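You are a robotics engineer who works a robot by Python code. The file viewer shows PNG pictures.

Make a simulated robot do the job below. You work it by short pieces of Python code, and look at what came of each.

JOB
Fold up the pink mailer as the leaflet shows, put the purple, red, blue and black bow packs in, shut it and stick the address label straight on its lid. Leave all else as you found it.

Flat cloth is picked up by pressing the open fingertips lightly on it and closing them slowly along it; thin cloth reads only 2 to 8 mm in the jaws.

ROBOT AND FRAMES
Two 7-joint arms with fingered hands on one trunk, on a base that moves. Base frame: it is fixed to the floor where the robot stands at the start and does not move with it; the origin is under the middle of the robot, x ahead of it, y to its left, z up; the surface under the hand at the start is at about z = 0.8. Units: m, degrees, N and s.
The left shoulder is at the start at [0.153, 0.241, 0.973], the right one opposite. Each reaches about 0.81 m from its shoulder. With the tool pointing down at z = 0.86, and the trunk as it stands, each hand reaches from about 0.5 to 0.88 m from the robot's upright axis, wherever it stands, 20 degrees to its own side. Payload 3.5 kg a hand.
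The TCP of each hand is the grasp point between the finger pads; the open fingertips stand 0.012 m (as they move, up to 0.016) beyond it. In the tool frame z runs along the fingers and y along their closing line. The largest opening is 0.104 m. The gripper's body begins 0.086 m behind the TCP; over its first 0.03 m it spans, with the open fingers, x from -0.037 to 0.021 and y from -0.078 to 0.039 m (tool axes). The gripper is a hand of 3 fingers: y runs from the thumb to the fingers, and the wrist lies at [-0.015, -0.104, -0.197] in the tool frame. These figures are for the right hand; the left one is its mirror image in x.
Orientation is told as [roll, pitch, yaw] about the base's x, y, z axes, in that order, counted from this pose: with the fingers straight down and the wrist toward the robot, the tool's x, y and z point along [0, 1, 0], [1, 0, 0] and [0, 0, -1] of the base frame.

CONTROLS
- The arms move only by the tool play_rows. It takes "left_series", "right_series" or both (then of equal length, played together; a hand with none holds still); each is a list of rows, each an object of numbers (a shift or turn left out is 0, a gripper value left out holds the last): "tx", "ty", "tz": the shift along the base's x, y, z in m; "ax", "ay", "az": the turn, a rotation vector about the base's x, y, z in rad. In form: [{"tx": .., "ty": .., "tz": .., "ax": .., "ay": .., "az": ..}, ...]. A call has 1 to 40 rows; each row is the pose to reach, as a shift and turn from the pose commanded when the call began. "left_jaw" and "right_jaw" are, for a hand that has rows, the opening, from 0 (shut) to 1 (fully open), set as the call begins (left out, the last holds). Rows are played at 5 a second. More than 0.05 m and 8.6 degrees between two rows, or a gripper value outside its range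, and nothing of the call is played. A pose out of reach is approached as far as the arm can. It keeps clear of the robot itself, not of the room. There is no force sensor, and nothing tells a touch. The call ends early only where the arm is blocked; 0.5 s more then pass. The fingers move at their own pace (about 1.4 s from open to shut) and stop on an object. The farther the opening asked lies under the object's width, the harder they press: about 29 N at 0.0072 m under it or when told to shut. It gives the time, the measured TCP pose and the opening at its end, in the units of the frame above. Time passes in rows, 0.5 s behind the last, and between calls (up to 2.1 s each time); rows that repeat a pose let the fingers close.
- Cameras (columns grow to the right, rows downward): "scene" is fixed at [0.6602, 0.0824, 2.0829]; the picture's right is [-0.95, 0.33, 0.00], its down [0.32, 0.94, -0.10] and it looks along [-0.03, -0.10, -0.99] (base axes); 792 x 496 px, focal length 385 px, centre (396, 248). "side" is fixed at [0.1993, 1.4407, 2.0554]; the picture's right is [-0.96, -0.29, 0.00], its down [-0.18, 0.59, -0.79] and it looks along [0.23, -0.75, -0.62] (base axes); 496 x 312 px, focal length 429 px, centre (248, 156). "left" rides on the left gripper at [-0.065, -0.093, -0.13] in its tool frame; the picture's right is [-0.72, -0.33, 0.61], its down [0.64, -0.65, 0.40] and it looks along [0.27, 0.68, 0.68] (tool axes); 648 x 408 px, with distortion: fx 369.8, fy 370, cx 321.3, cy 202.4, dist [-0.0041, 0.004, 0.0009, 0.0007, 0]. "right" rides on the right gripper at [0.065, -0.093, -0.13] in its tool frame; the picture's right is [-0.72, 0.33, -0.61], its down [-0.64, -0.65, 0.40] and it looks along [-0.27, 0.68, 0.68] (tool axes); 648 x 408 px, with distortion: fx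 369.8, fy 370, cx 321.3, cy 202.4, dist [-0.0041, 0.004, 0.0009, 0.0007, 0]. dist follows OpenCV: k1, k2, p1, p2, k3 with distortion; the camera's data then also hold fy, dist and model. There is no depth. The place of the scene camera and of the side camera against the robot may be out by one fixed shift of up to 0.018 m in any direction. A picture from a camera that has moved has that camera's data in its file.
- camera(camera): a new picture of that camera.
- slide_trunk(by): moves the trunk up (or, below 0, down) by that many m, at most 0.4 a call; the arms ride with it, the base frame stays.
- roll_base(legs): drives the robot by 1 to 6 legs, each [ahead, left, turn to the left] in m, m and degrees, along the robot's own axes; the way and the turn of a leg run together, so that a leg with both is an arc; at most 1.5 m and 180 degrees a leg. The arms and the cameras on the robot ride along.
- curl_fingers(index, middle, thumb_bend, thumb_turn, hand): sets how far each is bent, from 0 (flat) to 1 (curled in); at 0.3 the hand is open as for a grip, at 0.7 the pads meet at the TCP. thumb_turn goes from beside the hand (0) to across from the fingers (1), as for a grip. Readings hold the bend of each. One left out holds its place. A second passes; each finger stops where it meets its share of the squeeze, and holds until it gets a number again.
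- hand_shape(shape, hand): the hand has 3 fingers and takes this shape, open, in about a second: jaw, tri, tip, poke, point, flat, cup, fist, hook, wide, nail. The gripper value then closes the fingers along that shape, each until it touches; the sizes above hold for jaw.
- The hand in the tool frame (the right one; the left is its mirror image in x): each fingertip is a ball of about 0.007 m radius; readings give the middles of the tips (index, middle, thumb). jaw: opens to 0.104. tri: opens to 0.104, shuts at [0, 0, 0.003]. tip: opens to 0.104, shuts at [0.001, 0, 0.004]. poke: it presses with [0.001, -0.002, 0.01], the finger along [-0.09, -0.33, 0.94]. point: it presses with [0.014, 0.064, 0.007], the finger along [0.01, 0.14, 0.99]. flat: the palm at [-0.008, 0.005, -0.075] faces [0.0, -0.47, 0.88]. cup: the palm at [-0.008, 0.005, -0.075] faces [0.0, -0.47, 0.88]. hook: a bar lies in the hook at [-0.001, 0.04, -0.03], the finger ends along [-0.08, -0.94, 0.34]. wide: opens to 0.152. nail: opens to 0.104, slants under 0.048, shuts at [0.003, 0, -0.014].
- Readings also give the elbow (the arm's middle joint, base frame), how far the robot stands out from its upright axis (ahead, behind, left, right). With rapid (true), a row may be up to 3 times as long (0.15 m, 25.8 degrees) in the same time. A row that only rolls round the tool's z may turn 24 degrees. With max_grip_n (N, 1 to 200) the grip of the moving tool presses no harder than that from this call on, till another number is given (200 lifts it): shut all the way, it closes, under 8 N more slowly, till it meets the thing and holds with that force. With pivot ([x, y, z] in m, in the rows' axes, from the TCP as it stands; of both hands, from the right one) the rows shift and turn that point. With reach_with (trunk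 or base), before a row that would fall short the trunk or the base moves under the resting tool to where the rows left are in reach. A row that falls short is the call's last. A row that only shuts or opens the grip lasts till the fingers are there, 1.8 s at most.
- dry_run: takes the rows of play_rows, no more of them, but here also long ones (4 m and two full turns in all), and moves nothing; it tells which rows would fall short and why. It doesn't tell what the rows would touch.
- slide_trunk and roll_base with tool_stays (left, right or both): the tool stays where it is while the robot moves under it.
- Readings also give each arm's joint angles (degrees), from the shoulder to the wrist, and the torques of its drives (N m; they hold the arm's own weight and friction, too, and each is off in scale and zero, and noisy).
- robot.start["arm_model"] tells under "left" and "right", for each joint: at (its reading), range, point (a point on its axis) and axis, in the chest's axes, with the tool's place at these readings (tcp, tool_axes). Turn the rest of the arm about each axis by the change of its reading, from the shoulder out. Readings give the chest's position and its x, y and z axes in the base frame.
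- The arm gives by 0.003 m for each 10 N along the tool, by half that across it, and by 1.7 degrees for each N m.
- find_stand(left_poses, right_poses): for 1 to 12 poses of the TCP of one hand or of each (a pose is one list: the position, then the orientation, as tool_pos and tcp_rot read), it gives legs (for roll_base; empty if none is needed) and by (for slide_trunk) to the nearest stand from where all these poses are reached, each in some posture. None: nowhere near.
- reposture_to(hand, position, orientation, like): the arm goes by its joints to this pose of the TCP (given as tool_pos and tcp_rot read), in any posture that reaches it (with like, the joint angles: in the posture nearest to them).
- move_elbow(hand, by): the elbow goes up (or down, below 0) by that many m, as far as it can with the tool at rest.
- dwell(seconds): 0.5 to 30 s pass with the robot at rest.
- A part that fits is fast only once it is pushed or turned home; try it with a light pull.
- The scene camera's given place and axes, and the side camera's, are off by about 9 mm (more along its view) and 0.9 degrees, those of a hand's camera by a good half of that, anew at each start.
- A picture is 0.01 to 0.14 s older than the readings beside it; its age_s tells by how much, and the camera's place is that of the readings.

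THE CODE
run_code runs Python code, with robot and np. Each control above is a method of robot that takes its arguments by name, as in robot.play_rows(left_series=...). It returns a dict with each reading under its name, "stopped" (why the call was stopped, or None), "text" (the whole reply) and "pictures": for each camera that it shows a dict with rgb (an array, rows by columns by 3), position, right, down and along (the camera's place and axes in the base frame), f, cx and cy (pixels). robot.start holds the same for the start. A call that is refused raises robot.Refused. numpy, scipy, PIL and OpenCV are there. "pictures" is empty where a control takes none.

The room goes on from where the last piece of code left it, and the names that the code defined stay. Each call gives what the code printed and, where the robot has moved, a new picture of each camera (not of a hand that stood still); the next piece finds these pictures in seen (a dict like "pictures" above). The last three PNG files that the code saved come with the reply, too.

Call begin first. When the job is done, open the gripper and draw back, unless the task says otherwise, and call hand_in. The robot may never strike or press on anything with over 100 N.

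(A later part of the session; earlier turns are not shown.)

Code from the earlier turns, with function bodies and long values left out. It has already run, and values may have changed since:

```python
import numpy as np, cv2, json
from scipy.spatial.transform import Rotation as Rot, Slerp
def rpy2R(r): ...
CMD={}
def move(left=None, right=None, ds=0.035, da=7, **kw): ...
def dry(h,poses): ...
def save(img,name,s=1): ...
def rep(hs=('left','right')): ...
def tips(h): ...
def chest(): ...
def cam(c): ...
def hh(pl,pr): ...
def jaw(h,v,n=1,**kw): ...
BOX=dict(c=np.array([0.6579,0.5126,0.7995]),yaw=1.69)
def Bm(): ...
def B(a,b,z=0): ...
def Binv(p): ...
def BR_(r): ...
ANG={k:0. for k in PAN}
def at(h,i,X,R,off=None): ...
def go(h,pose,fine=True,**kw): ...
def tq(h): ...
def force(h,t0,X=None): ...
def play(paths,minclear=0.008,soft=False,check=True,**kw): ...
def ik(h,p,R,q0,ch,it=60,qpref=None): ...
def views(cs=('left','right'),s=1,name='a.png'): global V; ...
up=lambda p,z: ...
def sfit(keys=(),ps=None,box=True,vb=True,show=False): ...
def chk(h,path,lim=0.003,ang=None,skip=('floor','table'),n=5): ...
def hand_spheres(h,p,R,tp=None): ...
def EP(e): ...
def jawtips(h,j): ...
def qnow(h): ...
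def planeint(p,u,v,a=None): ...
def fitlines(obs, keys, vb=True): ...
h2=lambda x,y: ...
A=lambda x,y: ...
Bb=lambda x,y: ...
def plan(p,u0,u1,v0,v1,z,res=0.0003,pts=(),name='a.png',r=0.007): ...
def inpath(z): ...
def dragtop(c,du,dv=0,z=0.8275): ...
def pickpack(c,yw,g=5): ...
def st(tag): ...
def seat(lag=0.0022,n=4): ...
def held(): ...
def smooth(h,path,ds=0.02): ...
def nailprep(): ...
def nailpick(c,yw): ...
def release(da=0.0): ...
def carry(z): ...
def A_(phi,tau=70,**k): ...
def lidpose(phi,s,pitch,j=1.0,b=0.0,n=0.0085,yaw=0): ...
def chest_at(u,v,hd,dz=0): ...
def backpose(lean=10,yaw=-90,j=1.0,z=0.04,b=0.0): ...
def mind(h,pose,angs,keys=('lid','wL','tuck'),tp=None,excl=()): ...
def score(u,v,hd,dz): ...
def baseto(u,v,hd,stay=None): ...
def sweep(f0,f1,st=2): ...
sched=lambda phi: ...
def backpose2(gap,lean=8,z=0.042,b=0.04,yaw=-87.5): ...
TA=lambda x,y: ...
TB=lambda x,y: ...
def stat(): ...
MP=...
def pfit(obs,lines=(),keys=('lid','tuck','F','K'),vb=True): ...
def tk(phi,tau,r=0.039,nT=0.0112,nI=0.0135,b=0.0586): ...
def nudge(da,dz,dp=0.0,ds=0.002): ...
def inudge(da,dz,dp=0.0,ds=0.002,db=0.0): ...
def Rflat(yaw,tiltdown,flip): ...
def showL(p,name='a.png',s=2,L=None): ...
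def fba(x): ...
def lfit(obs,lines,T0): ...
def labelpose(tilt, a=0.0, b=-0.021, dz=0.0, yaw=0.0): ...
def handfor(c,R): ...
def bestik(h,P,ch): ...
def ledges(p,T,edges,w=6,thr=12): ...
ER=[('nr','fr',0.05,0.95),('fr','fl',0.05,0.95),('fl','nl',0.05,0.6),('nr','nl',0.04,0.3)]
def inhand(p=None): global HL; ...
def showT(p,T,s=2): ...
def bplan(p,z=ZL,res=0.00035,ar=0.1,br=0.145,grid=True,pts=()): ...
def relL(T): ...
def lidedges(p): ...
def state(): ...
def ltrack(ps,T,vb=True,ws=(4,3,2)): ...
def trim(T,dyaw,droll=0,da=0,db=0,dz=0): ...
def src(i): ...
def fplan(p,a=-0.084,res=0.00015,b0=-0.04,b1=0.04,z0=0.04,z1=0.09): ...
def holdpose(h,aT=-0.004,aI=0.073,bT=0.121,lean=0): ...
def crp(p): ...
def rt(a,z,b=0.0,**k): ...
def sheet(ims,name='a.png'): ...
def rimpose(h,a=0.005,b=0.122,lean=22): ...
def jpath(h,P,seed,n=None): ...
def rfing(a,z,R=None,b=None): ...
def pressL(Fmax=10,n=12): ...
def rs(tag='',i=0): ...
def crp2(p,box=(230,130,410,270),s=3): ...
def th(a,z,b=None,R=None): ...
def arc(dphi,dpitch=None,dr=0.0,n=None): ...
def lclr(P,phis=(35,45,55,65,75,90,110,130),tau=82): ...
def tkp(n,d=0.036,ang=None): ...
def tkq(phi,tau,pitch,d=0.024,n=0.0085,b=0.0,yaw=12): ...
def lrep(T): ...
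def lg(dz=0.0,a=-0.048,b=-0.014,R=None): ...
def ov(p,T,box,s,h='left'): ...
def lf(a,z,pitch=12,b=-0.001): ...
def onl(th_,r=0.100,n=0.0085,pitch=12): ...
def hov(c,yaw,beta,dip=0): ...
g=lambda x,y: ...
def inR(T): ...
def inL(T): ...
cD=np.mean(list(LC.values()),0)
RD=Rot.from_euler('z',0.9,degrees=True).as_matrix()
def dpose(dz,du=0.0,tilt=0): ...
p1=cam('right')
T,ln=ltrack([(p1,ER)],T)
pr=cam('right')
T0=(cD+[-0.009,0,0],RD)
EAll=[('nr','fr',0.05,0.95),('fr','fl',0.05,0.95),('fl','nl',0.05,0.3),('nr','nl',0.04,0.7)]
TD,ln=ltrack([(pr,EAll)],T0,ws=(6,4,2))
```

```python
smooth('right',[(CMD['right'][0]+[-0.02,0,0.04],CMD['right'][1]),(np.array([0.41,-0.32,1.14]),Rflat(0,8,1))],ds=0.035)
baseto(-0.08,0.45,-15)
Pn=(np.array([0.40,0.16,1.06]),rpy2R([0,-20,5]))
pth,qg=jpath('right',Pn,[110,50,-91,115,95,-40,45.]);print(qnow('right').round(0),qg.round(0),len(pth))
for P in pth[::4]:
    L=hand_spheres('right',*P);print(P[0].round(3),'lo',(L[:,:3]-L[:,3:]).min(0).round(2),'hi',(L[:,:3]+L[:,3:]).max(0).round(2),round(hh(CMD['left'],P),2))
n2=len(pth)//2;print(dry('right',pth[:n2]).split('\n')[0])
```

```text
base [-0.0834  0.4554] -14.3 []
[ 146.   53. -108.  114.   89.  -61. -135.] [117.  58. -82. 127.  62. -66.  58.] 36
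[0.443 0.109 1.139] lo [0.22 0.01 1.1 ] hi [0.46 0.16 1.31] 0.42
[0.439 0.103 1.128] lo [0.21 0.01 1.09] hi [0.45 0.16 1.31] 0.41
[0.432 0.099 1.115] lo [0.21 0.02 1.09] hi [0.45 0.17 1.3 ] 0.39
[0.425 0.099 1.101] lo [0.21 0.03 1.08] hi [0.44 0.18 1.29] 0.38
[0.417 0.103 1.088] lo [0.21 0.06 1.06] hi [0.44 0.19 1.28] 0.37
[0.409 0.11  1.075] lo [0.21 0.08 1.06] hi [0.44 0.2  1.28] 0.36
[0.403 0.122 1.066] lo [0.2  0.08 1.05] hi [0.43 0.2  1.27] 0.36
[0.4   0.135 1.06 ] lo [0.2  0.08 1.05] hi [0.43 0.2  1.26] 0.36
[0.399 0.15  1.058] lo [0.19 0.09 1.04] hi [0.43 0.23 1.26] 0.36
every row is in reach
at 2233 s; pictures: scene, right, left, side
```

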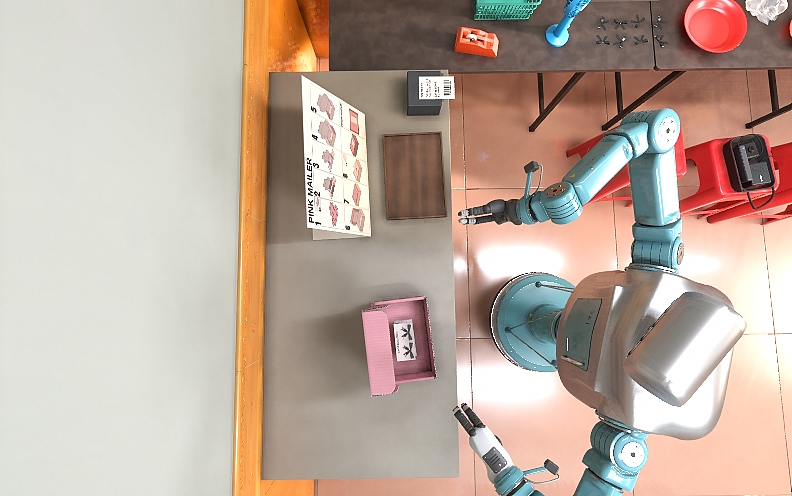

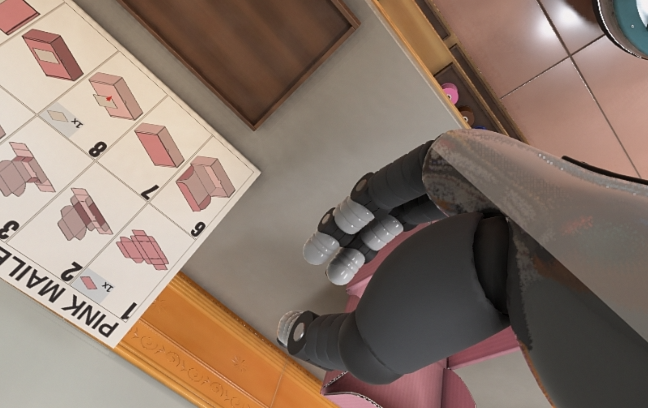

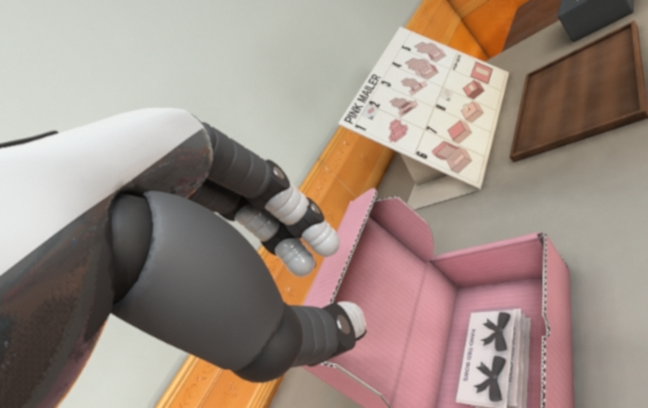

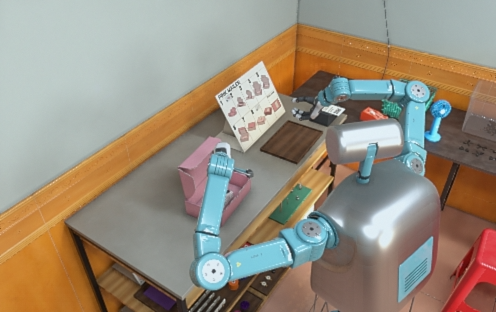

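```python
play({'right':pth[:n2]});play({'right':pth[n2:]});jaw('right',1.0,n=4,max_grip_n=200);rep()
RLh=Rot.from_rotvec(Bm()@[-1,0,0]*np.radians(15)).as_matrix()@BR_([0,-33,-60])
Lh=at('left',0,B(-0.066,0.1225,0.081),RLh,jawtips('left',0)[0])
bb=0.03
sched=lambda phi:(np.interp(phi,[30,50,76,97],[0.042,0.032,0.018,0.012]),np.interp(phi,[30,60,76,97],[-20,-10,-4,-2]))
Lps=[Lh,backpose2(0)]
Rps=[lidpose(97,*sched(97),b=bb),lidpose(50,*sched(50),b=bb),lidpose(30,*sched(30),b=bb),lidpose(28,0.04,3,b=bb),lidpose(0,0.03,-10,b=bb)]
for st_ in [(0.055,0.449,-8.5,0),(0.07,0.5,-12,0),(0.07,0.55,-17,0),(0.08,0.6,-22,0)]:
    print(st_,[(float(a),b,c) for a,b,c in score(*st_)])
print([round(hh(Lh,P),3) for P in Rps],[round(hh(backpose2(0),P),3) for P in Rps[2:]])
```

```text
left pos [0.4391 0.5753 1.1504] rpy [ -0.4 -24.9 -49. ] gap 0.026 err [-0.0001 -0.0003  0.0002] aerr [0. 0. 0.] 
   q [108.9, 78.2, -54.8, 122.9, 98.5, -63.1, 17.5] elb [0.2255 0.9222 1.127 ] bend [0.6, 0.6, 0.59, 1.0]
right pos [0.3993 0.1585 1.0588] rpy [  0.4 -19.9   4.8] gap 0.098 err [-0.0007 -0.0015 -0.0012] aerr [ 0.4  0.1 -0.1] 
   q [130.5, 58.1, -98.1, 126.6, 63.7, -58.8, 61.2] elb [ 0.0478 -0.0806  1.1791] bend [0.31, 0.3, 0.34, 0.97]
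(0.055, 0.449, -8.5, 0) [(0.0, 8, 135), (0.0, 44, 68), (0.0, 18, 75), (0.0, 25, 113), (0.0, 23, 120), (0.0, 25, 106), (0.0, 22, 121)]
(0.07, 0.5, -12, 0) [(5.3, 3, 140), (0.0, 50, 76), (0.0, 23, 83), (0.0, 23, 120), (0.0, 15, 128), (0.0, 29, 114), (0.0, 15, 128)]
(0.07, 0.55, -17, 0) [(16.3, 3, 140), (0.0, 51, 79), (0.0, 25, 83), (0.0, 22, 121), (0.0, 13, 130), (0.0, 28, 115), (0.0, 13, 130)]
(0.08, 0.6, -22, 0) [(27.6, 3, 140), (0.0, 10, 83), (0.0, 27, 84), (0.0, 20, 123), (0.0, 11, 132), (0.0, 27, 116), (0.0, 11, 132)]
[np.float64(0.132), np.float64(0.093), np.float64(0.088), np.float64(0.085), np.float64(0.061)] [np.float64(0.082), np.float64(0.076), np.float64(0.115)]
at 2247 s; pictures: scene, right, side
```

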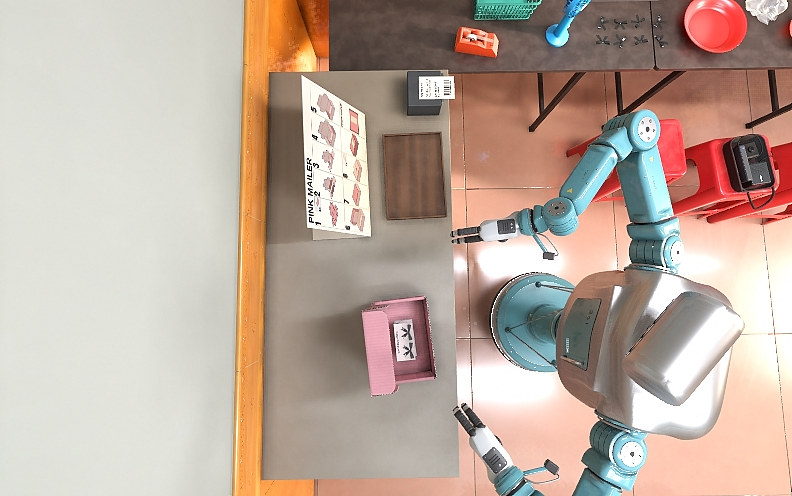

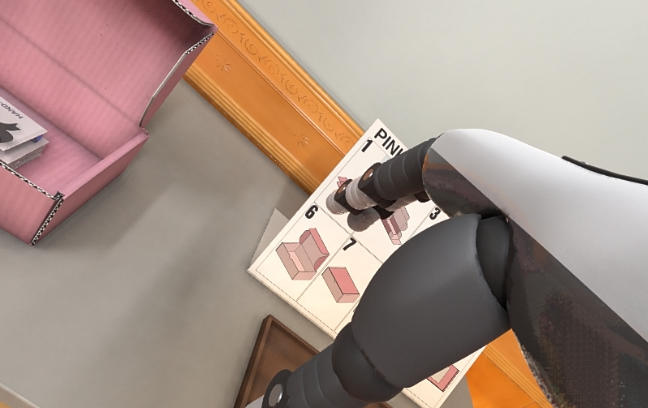

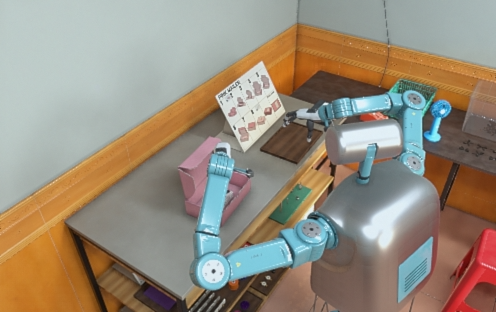

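```python
jaw('left',0.0,n=4,max_grip_n=14)
baseto(0.04,0.45,-8.5)
Lh=at('left',0,B(-0.064,0.1215,0.087),RLh)
lp=[(B(-0.05,0.2,0.2),RLh),(Lh[0]+Bm()@[0,0.03,0.025],RLh),Lh]
ok=chk('left',lp,lim=0.004)
q=qnow('left')
for P in lp:
    q,e=ik('left',*P,q,chest(),it=30);print(q.round(0),round(e,1))
```

```text
base [0.0375 0.4476] -8.9 []
left contacts {} | every row is in reach
[ 132.  111. -122.  136.  137.  -21.  -50.] 0.0
[ 134.  103. -144.  138.  161.   -5.  -87.] 12.4
[  85.   87. -110.  135.   89.   20.  -18.] 0.0
at 2254 s; pictures: scene, right, left, side
```

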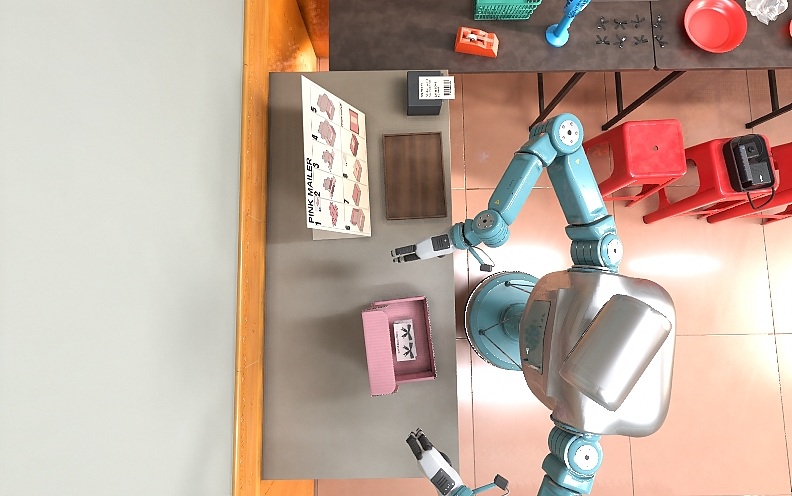

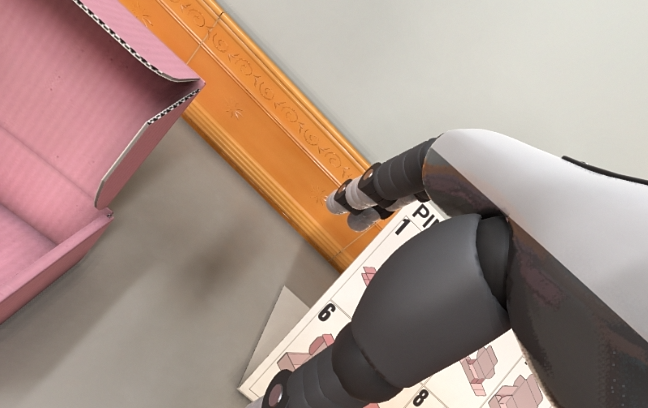

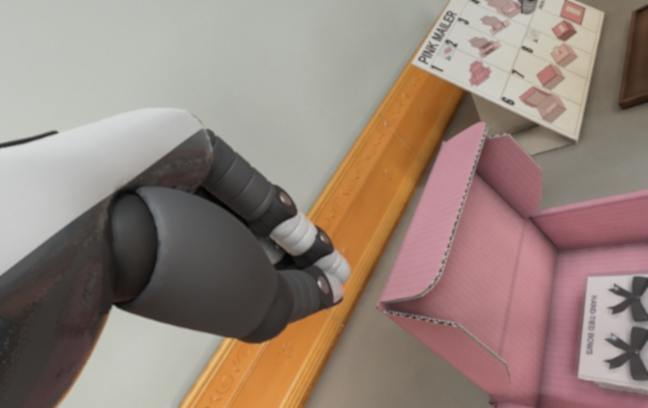

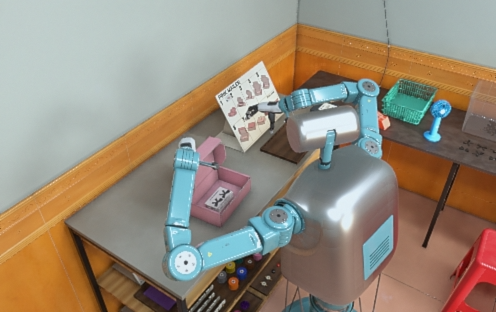

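```python
RW=BR_([0,-10,-55])
lp=[(B(0.04,0.24,0.24),BR_([0,-15,-50])),(B(0.03,0.23,0.13),RW)]
q=qnow('left')
for P in lp+[(B(0.12,0.22,0.11),backpose2(0)[1]),backpose2(0.01)]:
    q,e=ik('left',*P,q,chest(),it=30);print(q.round(0),round(e,1))
assert chk('left',lp,lim=0.02)
move(left=lp);jaw('left',1.0,n=4,max_grip_n=200)
bb=0.0
P0=lidpose(97,0.012,-2,b=bb,n=0.02)
rp=[(B(0.0,-0.18,0.32),BR_([0,-8,0])),up(P0,0.075),P0]
print(chk('right',rp,lim=0.006))
move(right=rp[:2]);rep();sfit(['lid','tuck']);views()
```

```text
[ 97.  85. -62. 117. 100. -58.  -0.] 0.0
[ 85.  85. -69. 119.  95. -46.  -7.] 0.0
[ 93.  49. -70.  60. 113. -86. -58.] 0.0
[ 88.  29. -71.  59. 104. -72. -46.] 0.0
left contacts {} | every row is in reach
right contacts {(2, 'lid-idx'): 1.0, (2, 'tuck-idx'): 1.0} | every row is in reach
True
left pos [0.5788 0.6776 0.9309] rpy [  0.  -10.5 -47.5] gap 0.0995 err [-0.0014 -0.     -0.0006] aerr [-0.4 -0.3 -0.1] 
   q [83.2, 85.2, -67.9, 118.8, 95.4, -45.8, -7.5] elb [0.2712 0.9543 1.0903] bend [0.3, 0.3, 0.33, 0.97]
right pos [0.6419 0.4581 1.0909] rpy [ 0.  -1.7  7.4] gap 0.098 err [-0.0005  0.0017  0.0019] aerr [-0.   0.3 -0.2] 
   q [130.2, -4.9, -93.3, 62.1, 86.0, -73.9, 54.2] elb [0.3723 0.206  1.2342] bend [0.31, 0.3, 0.34, 0.97]
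fit [0.5798 0.4451 0.8015] 7.93 {'lid': np.float64(-3.2), 'tuck': np.float64(78.5)}
at 2265 s; pictures: scene, right, left, side, a.png
```

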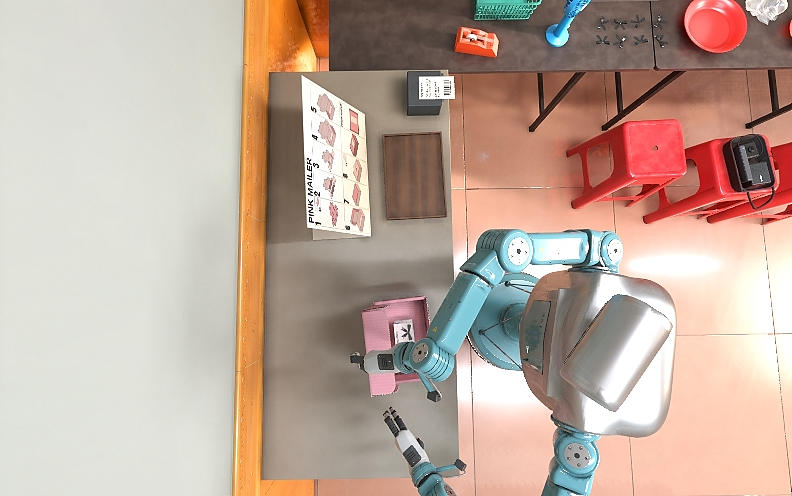

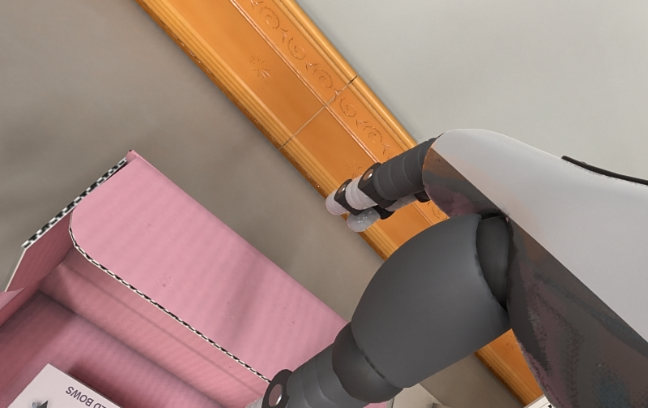

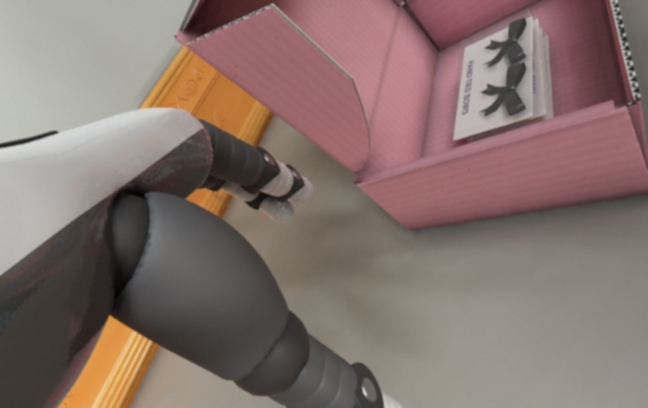

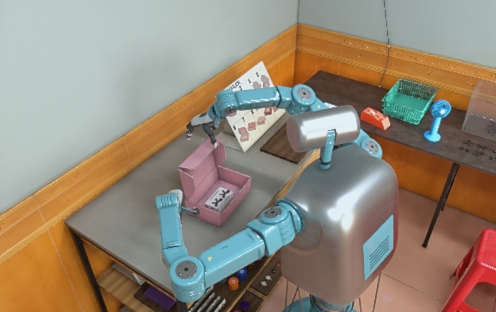

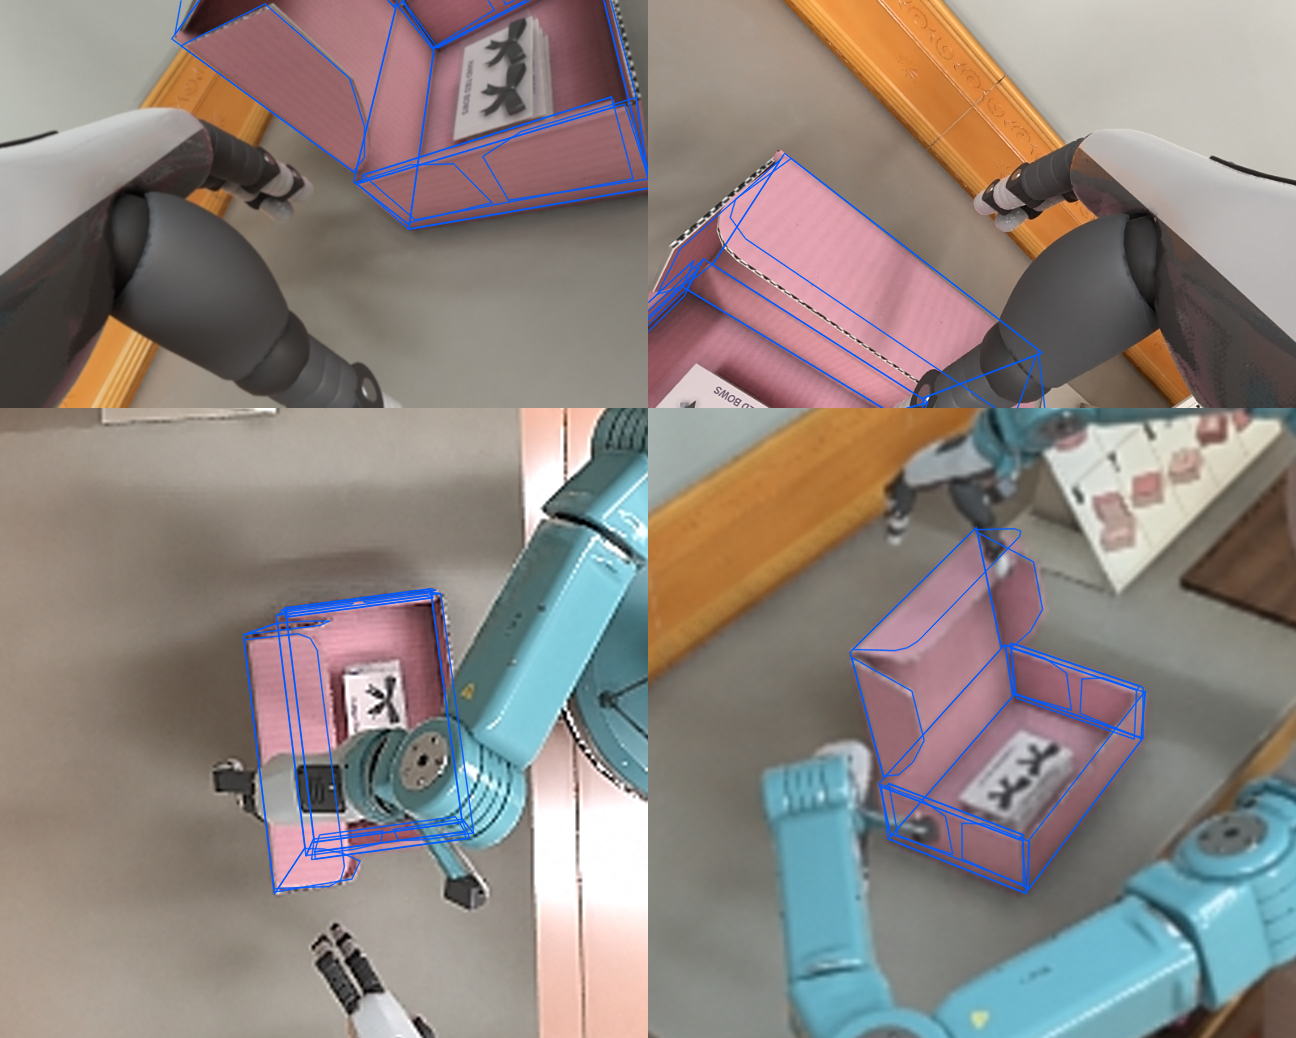

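```python
ANG.update(lid=180-85.5-97.5,tuck=88)
P0=lidpose(97,0.012,-2,b=bb,n=0.022)
move(right=P0,ds=0.015);qR0=tq('right')
play({'right':[lidpose(f,*sched(f),b=bb) for f in np.arange(100,69,-2)]})
ANG['lid']=180-ANG['K']-70;views()
```

```text
at 2272 s; pictures: scene, right, side, a.png
```

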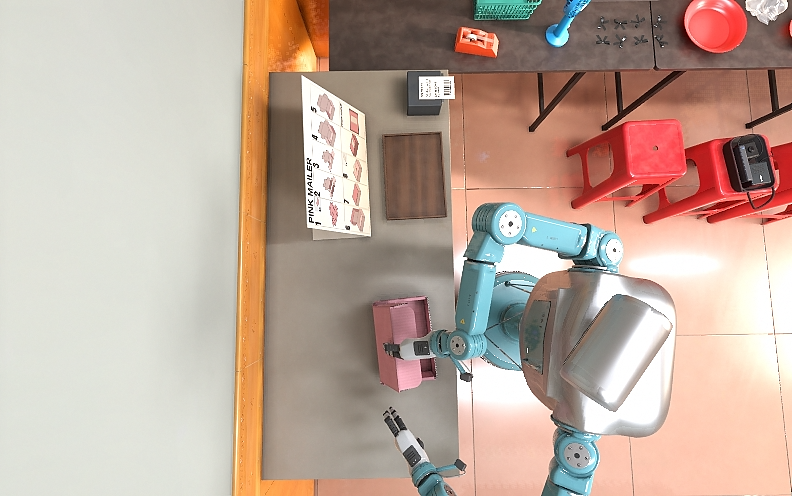

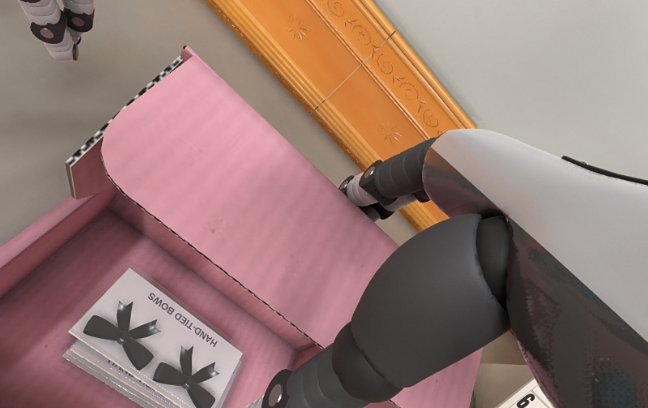

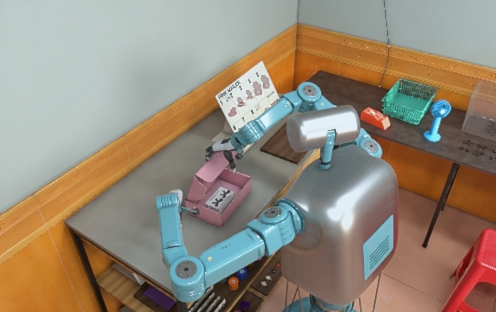

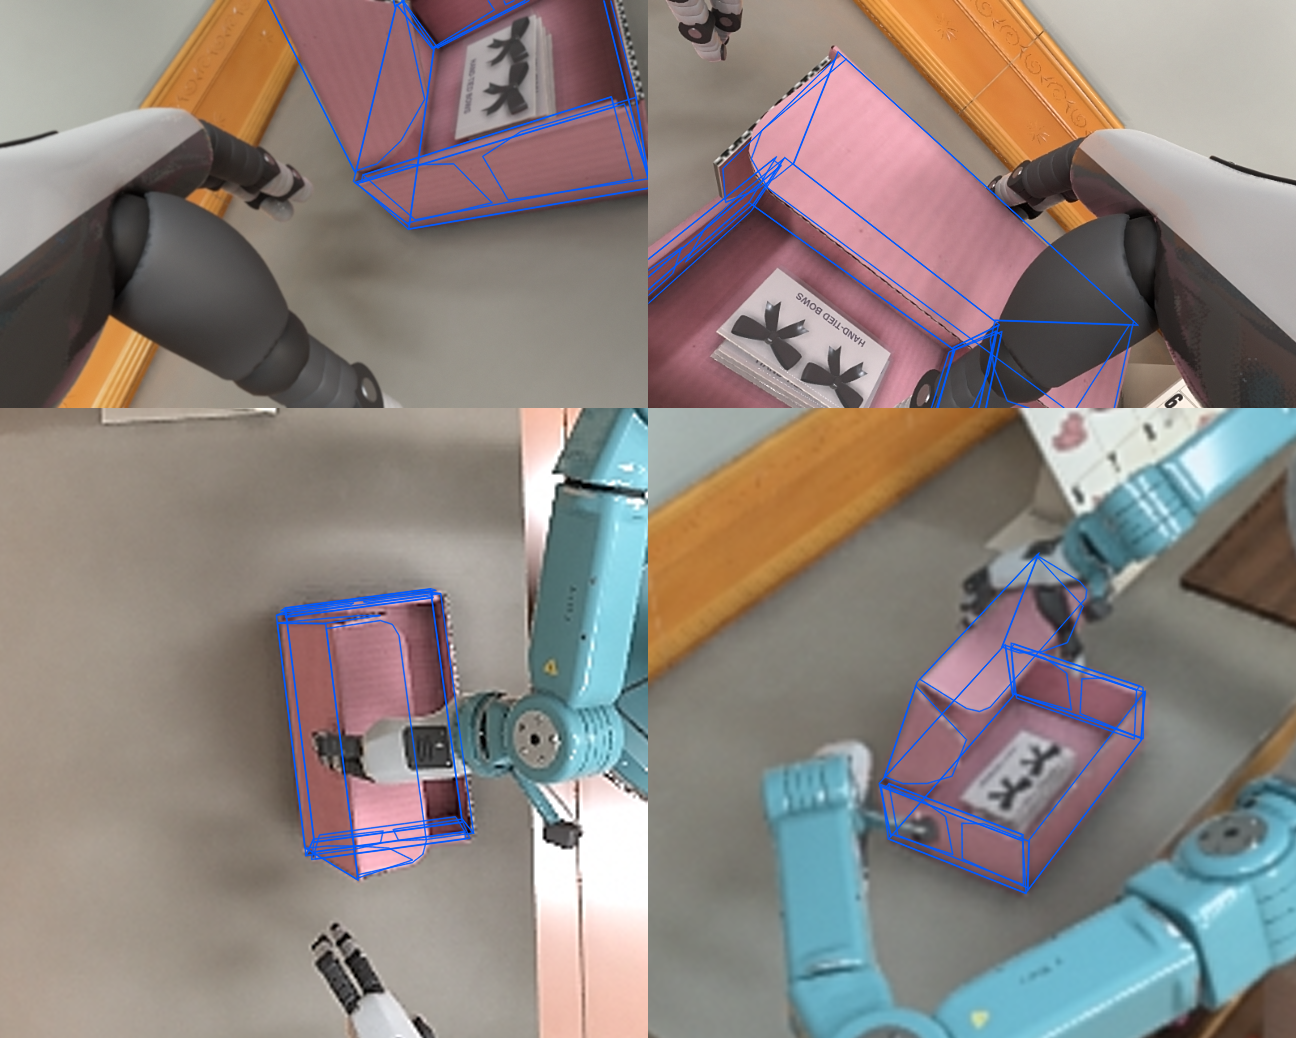

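```python
play({'right':[lidpose(f,*sched(f),b=bb) for f in np.arange(68,51,-2)]})
ANG['lid']=180-ANG['K']-52;views();print(force('right',qR0).round(1))
```

```text
[-1.2  0.1  2.9]
at 2275 s; pictures: scene, right, side, a.png
```

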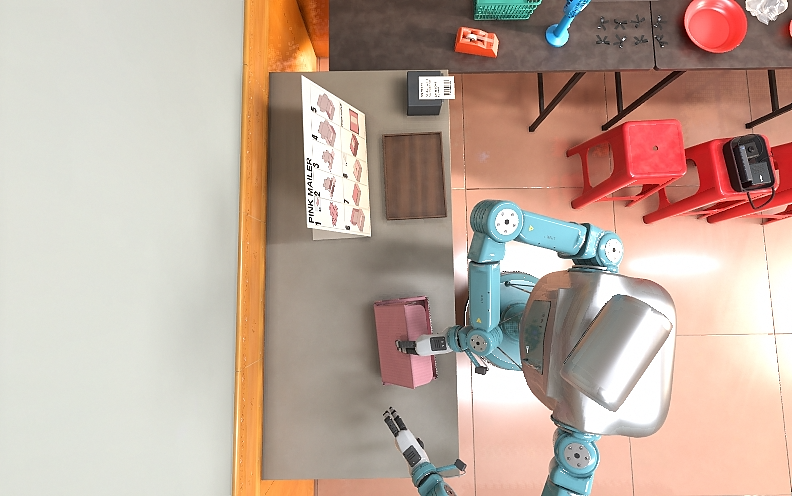

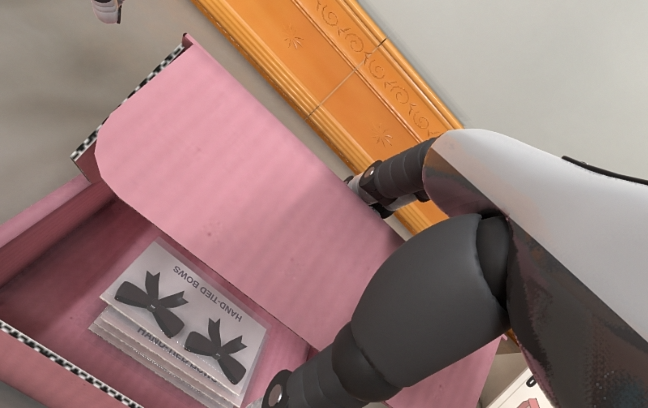

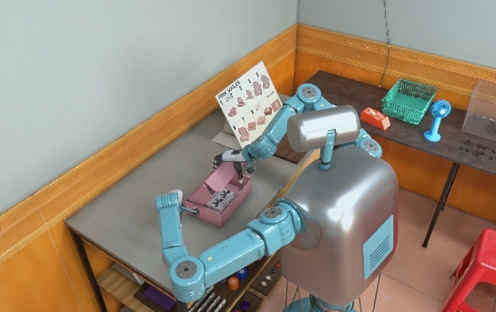

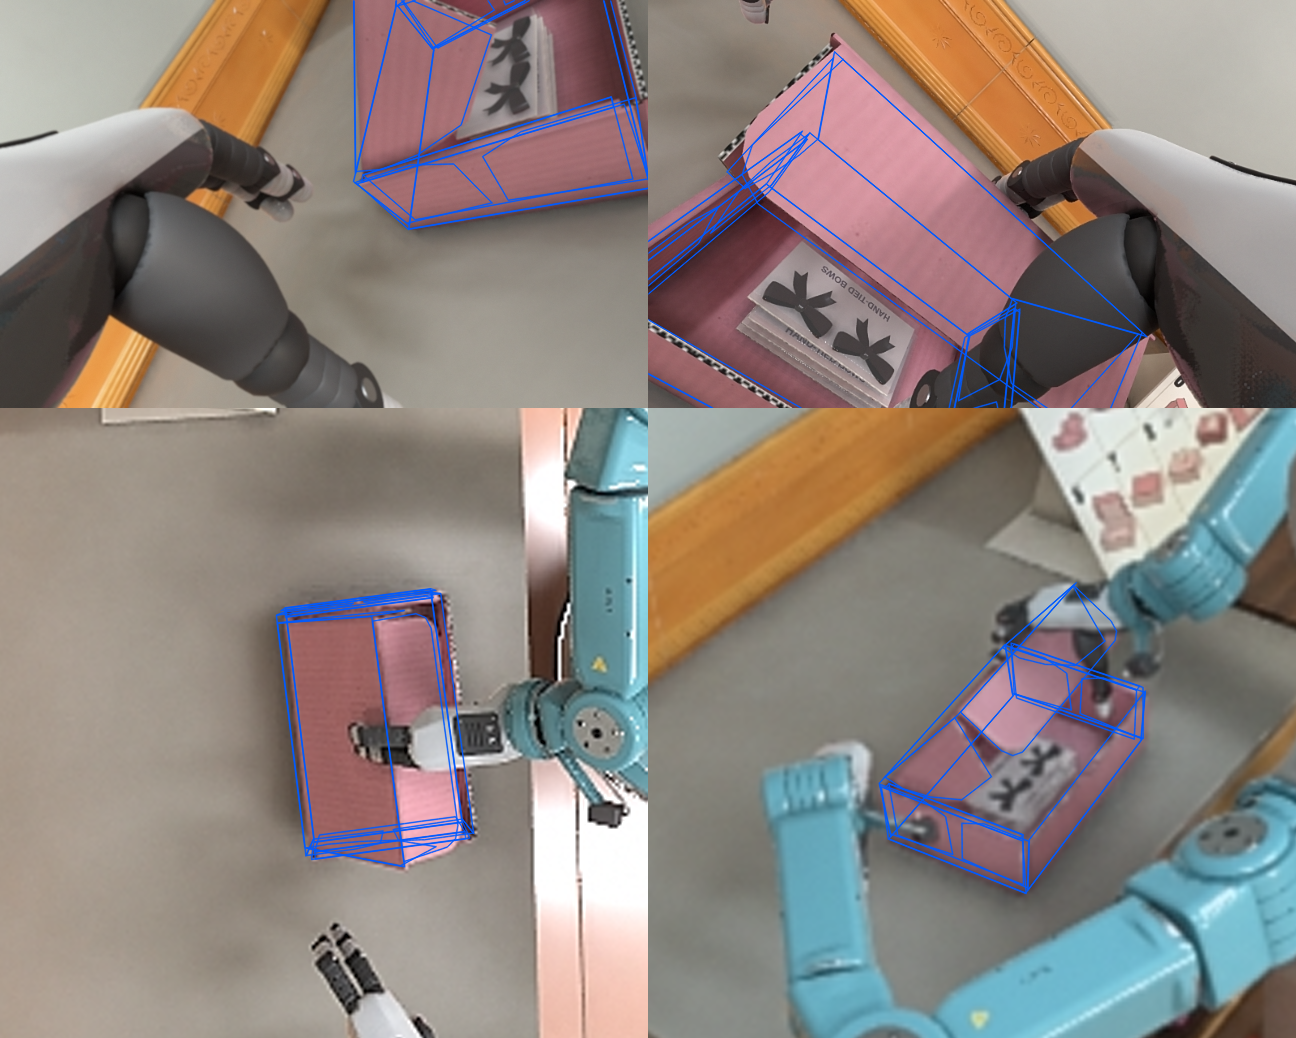

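```python
BOX['c']=BOX['c']+Bm()@[-0.003,0,0]
play({'right':[lidpose(f,*sched(f),b=bb) for f in np.arange(52,41,-2)]})
ANG['lid']=180-ANG['K']-42;views();print(force('right',qR0).round(1));save(cam('left')['rgb'][:260,320:],'b.png',3)
```

```text
[1.3 1.1 0.6]
at 2278 s; pictures: scene, right, side, a.png, b.png
```

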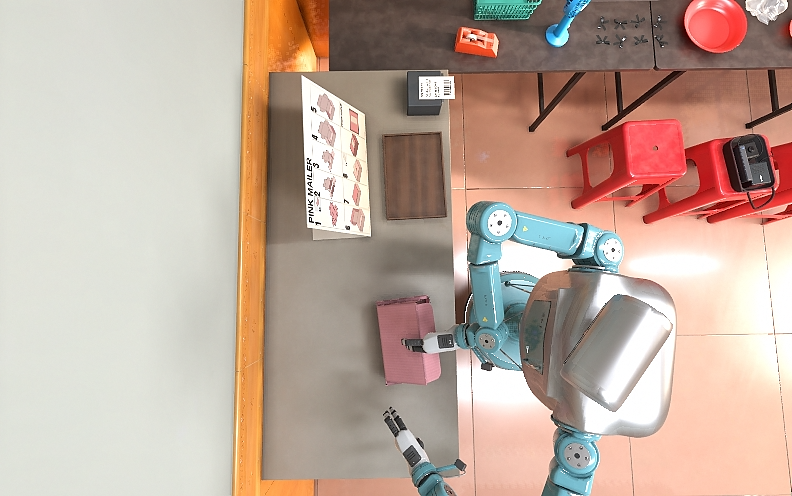

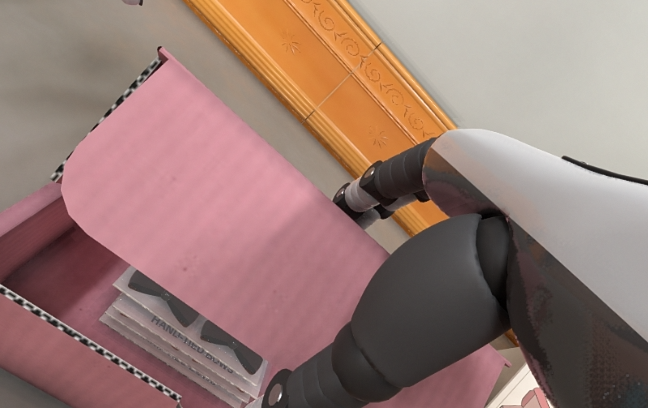

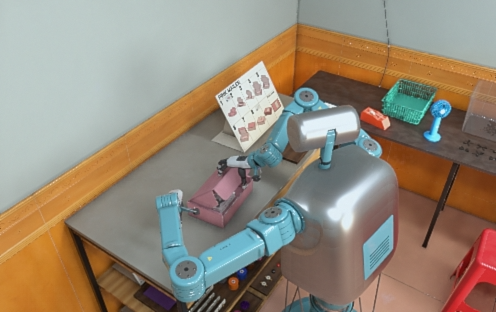

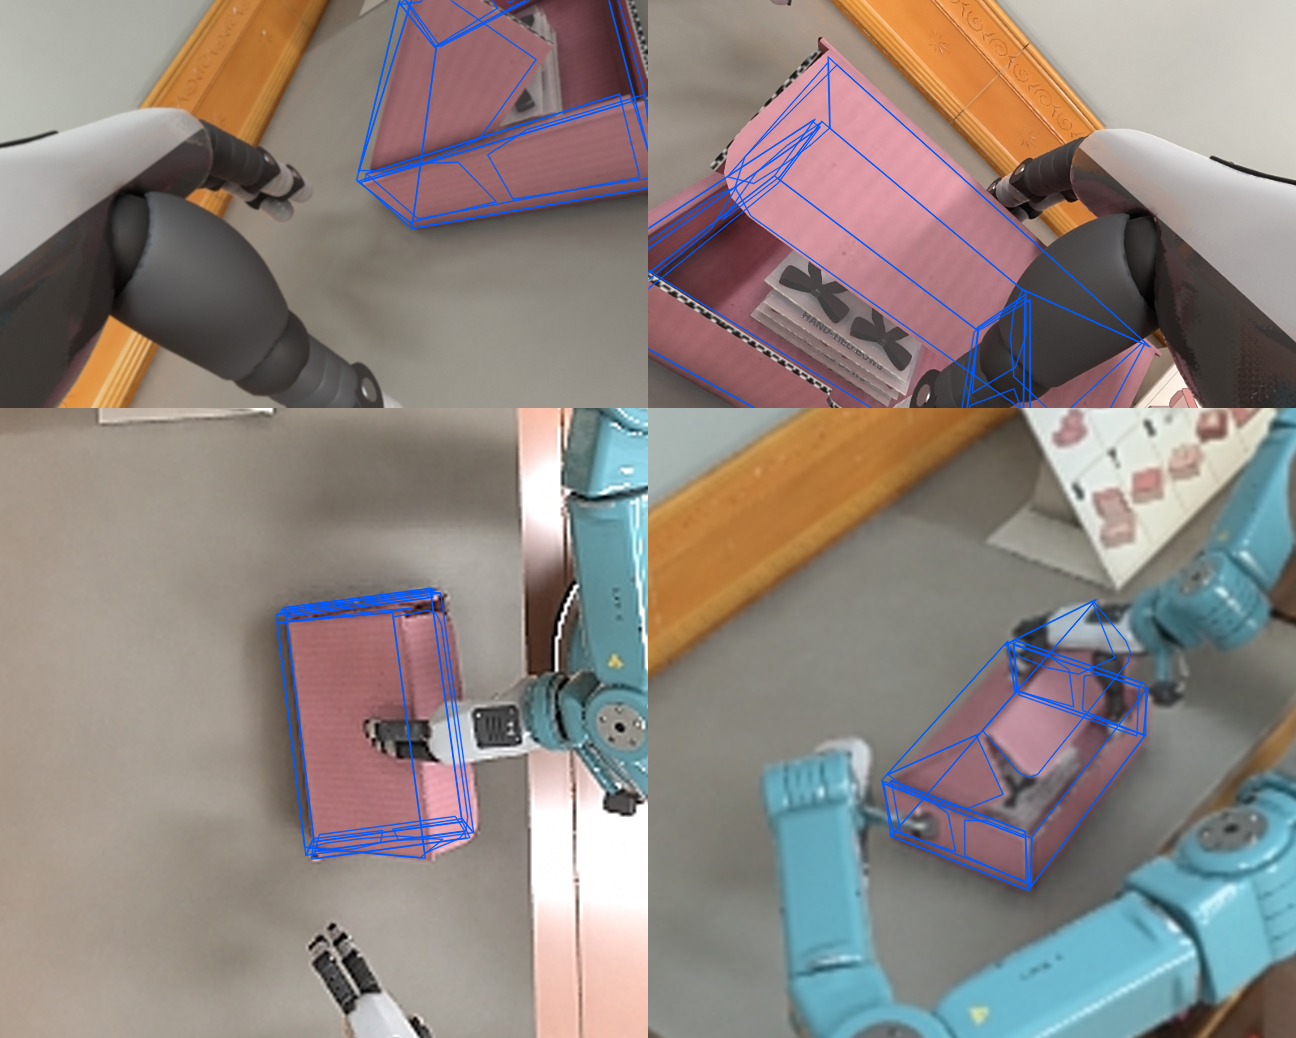

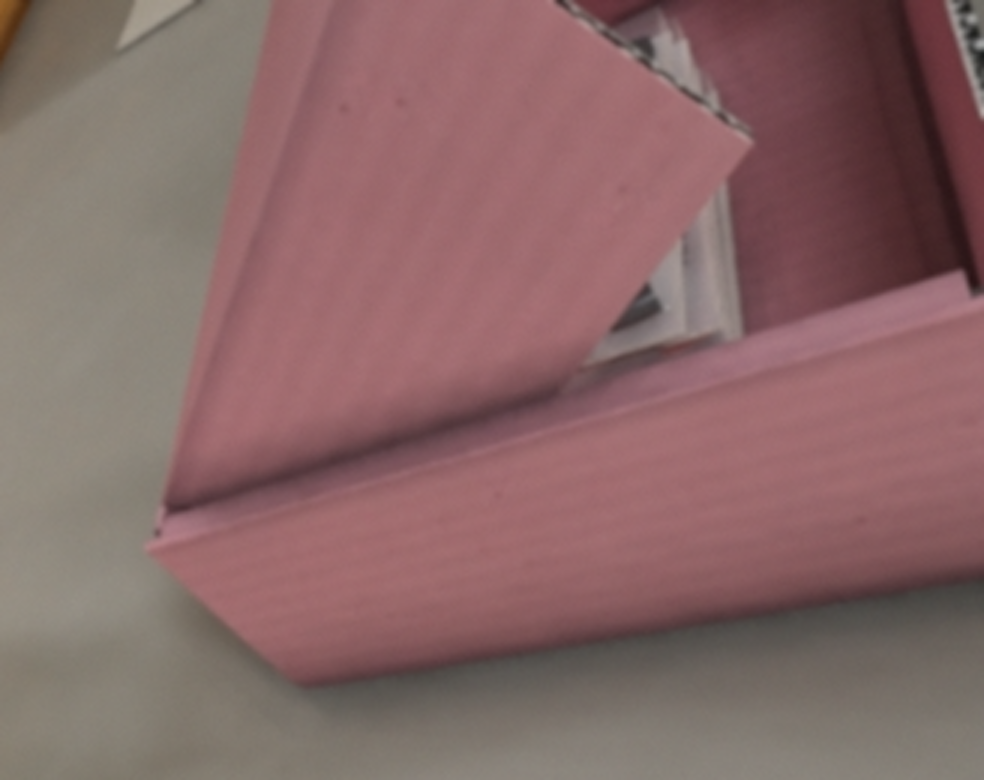

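```python
pr=cam('right');pl=cam('left')
MP.update({'S0b':('SL',0.0795,0.1255,-0.001),'wc':('wL',0.277,0.177,-0.001),'rc':('lid',0.305,-0.111,-0.001)})
ANG.update(K=89.5,lid=180-89.5-42,tuck=88,wL=90)
pfit([(pr,'lc',(160,48.5)),(pr,'rc',(510,364)),(pl,'Sb',(368.3,182.5)),(pl,'S0b',(420.7,228.4)),(pl,'wc',(570.7,46.7))],
 [(pr,'F',(-0.152,-0.1),(-0.152,0.1),0,[(2,290),(100,352),(170,394)]),(pr,'tuck',(0.374,-0.09),(0.374,0.09),0,[(100,243),(180,301),(262,359)]),(pl,'SL',(-0.07,0.197),(0.07,0.197),-0.001,[(500,143),(640,100)]),(pl,'SL',(-0.07,0.1255),(0.07,0.1255),-0.001,[(540,210.5),(640,193.5)])])
print(BOX,[Binv(t).round(4) for t in tips('right')]);views();save(pr['rgb'],'b.png',2)
```

```text
shift [-10.6   2.4  -0.7] {'lid': np.float64(46.4), 'tuck': np.float64(93.9), 'F': np.float64(88.3), 'K': np.float64(90.6)} phi 43.0 rms 0.82 
 edge [-0.0765  0.      0.1255] rim [-0.0817 -0.      0.0725] crease [-0.0342  0.      0.1774]
{'c': array([0.5659, 0.4456, 0.8015]), 'yaw': np.float64(7.202178236068029)} [array([0.0092, 0.0066, 0.1581]), array([ 0.0121, -0.0103,  0.158 ]), array([-0.1021, -0.0008,  0.1273])]
at 2281 s; pictures: a.png, b.png
```

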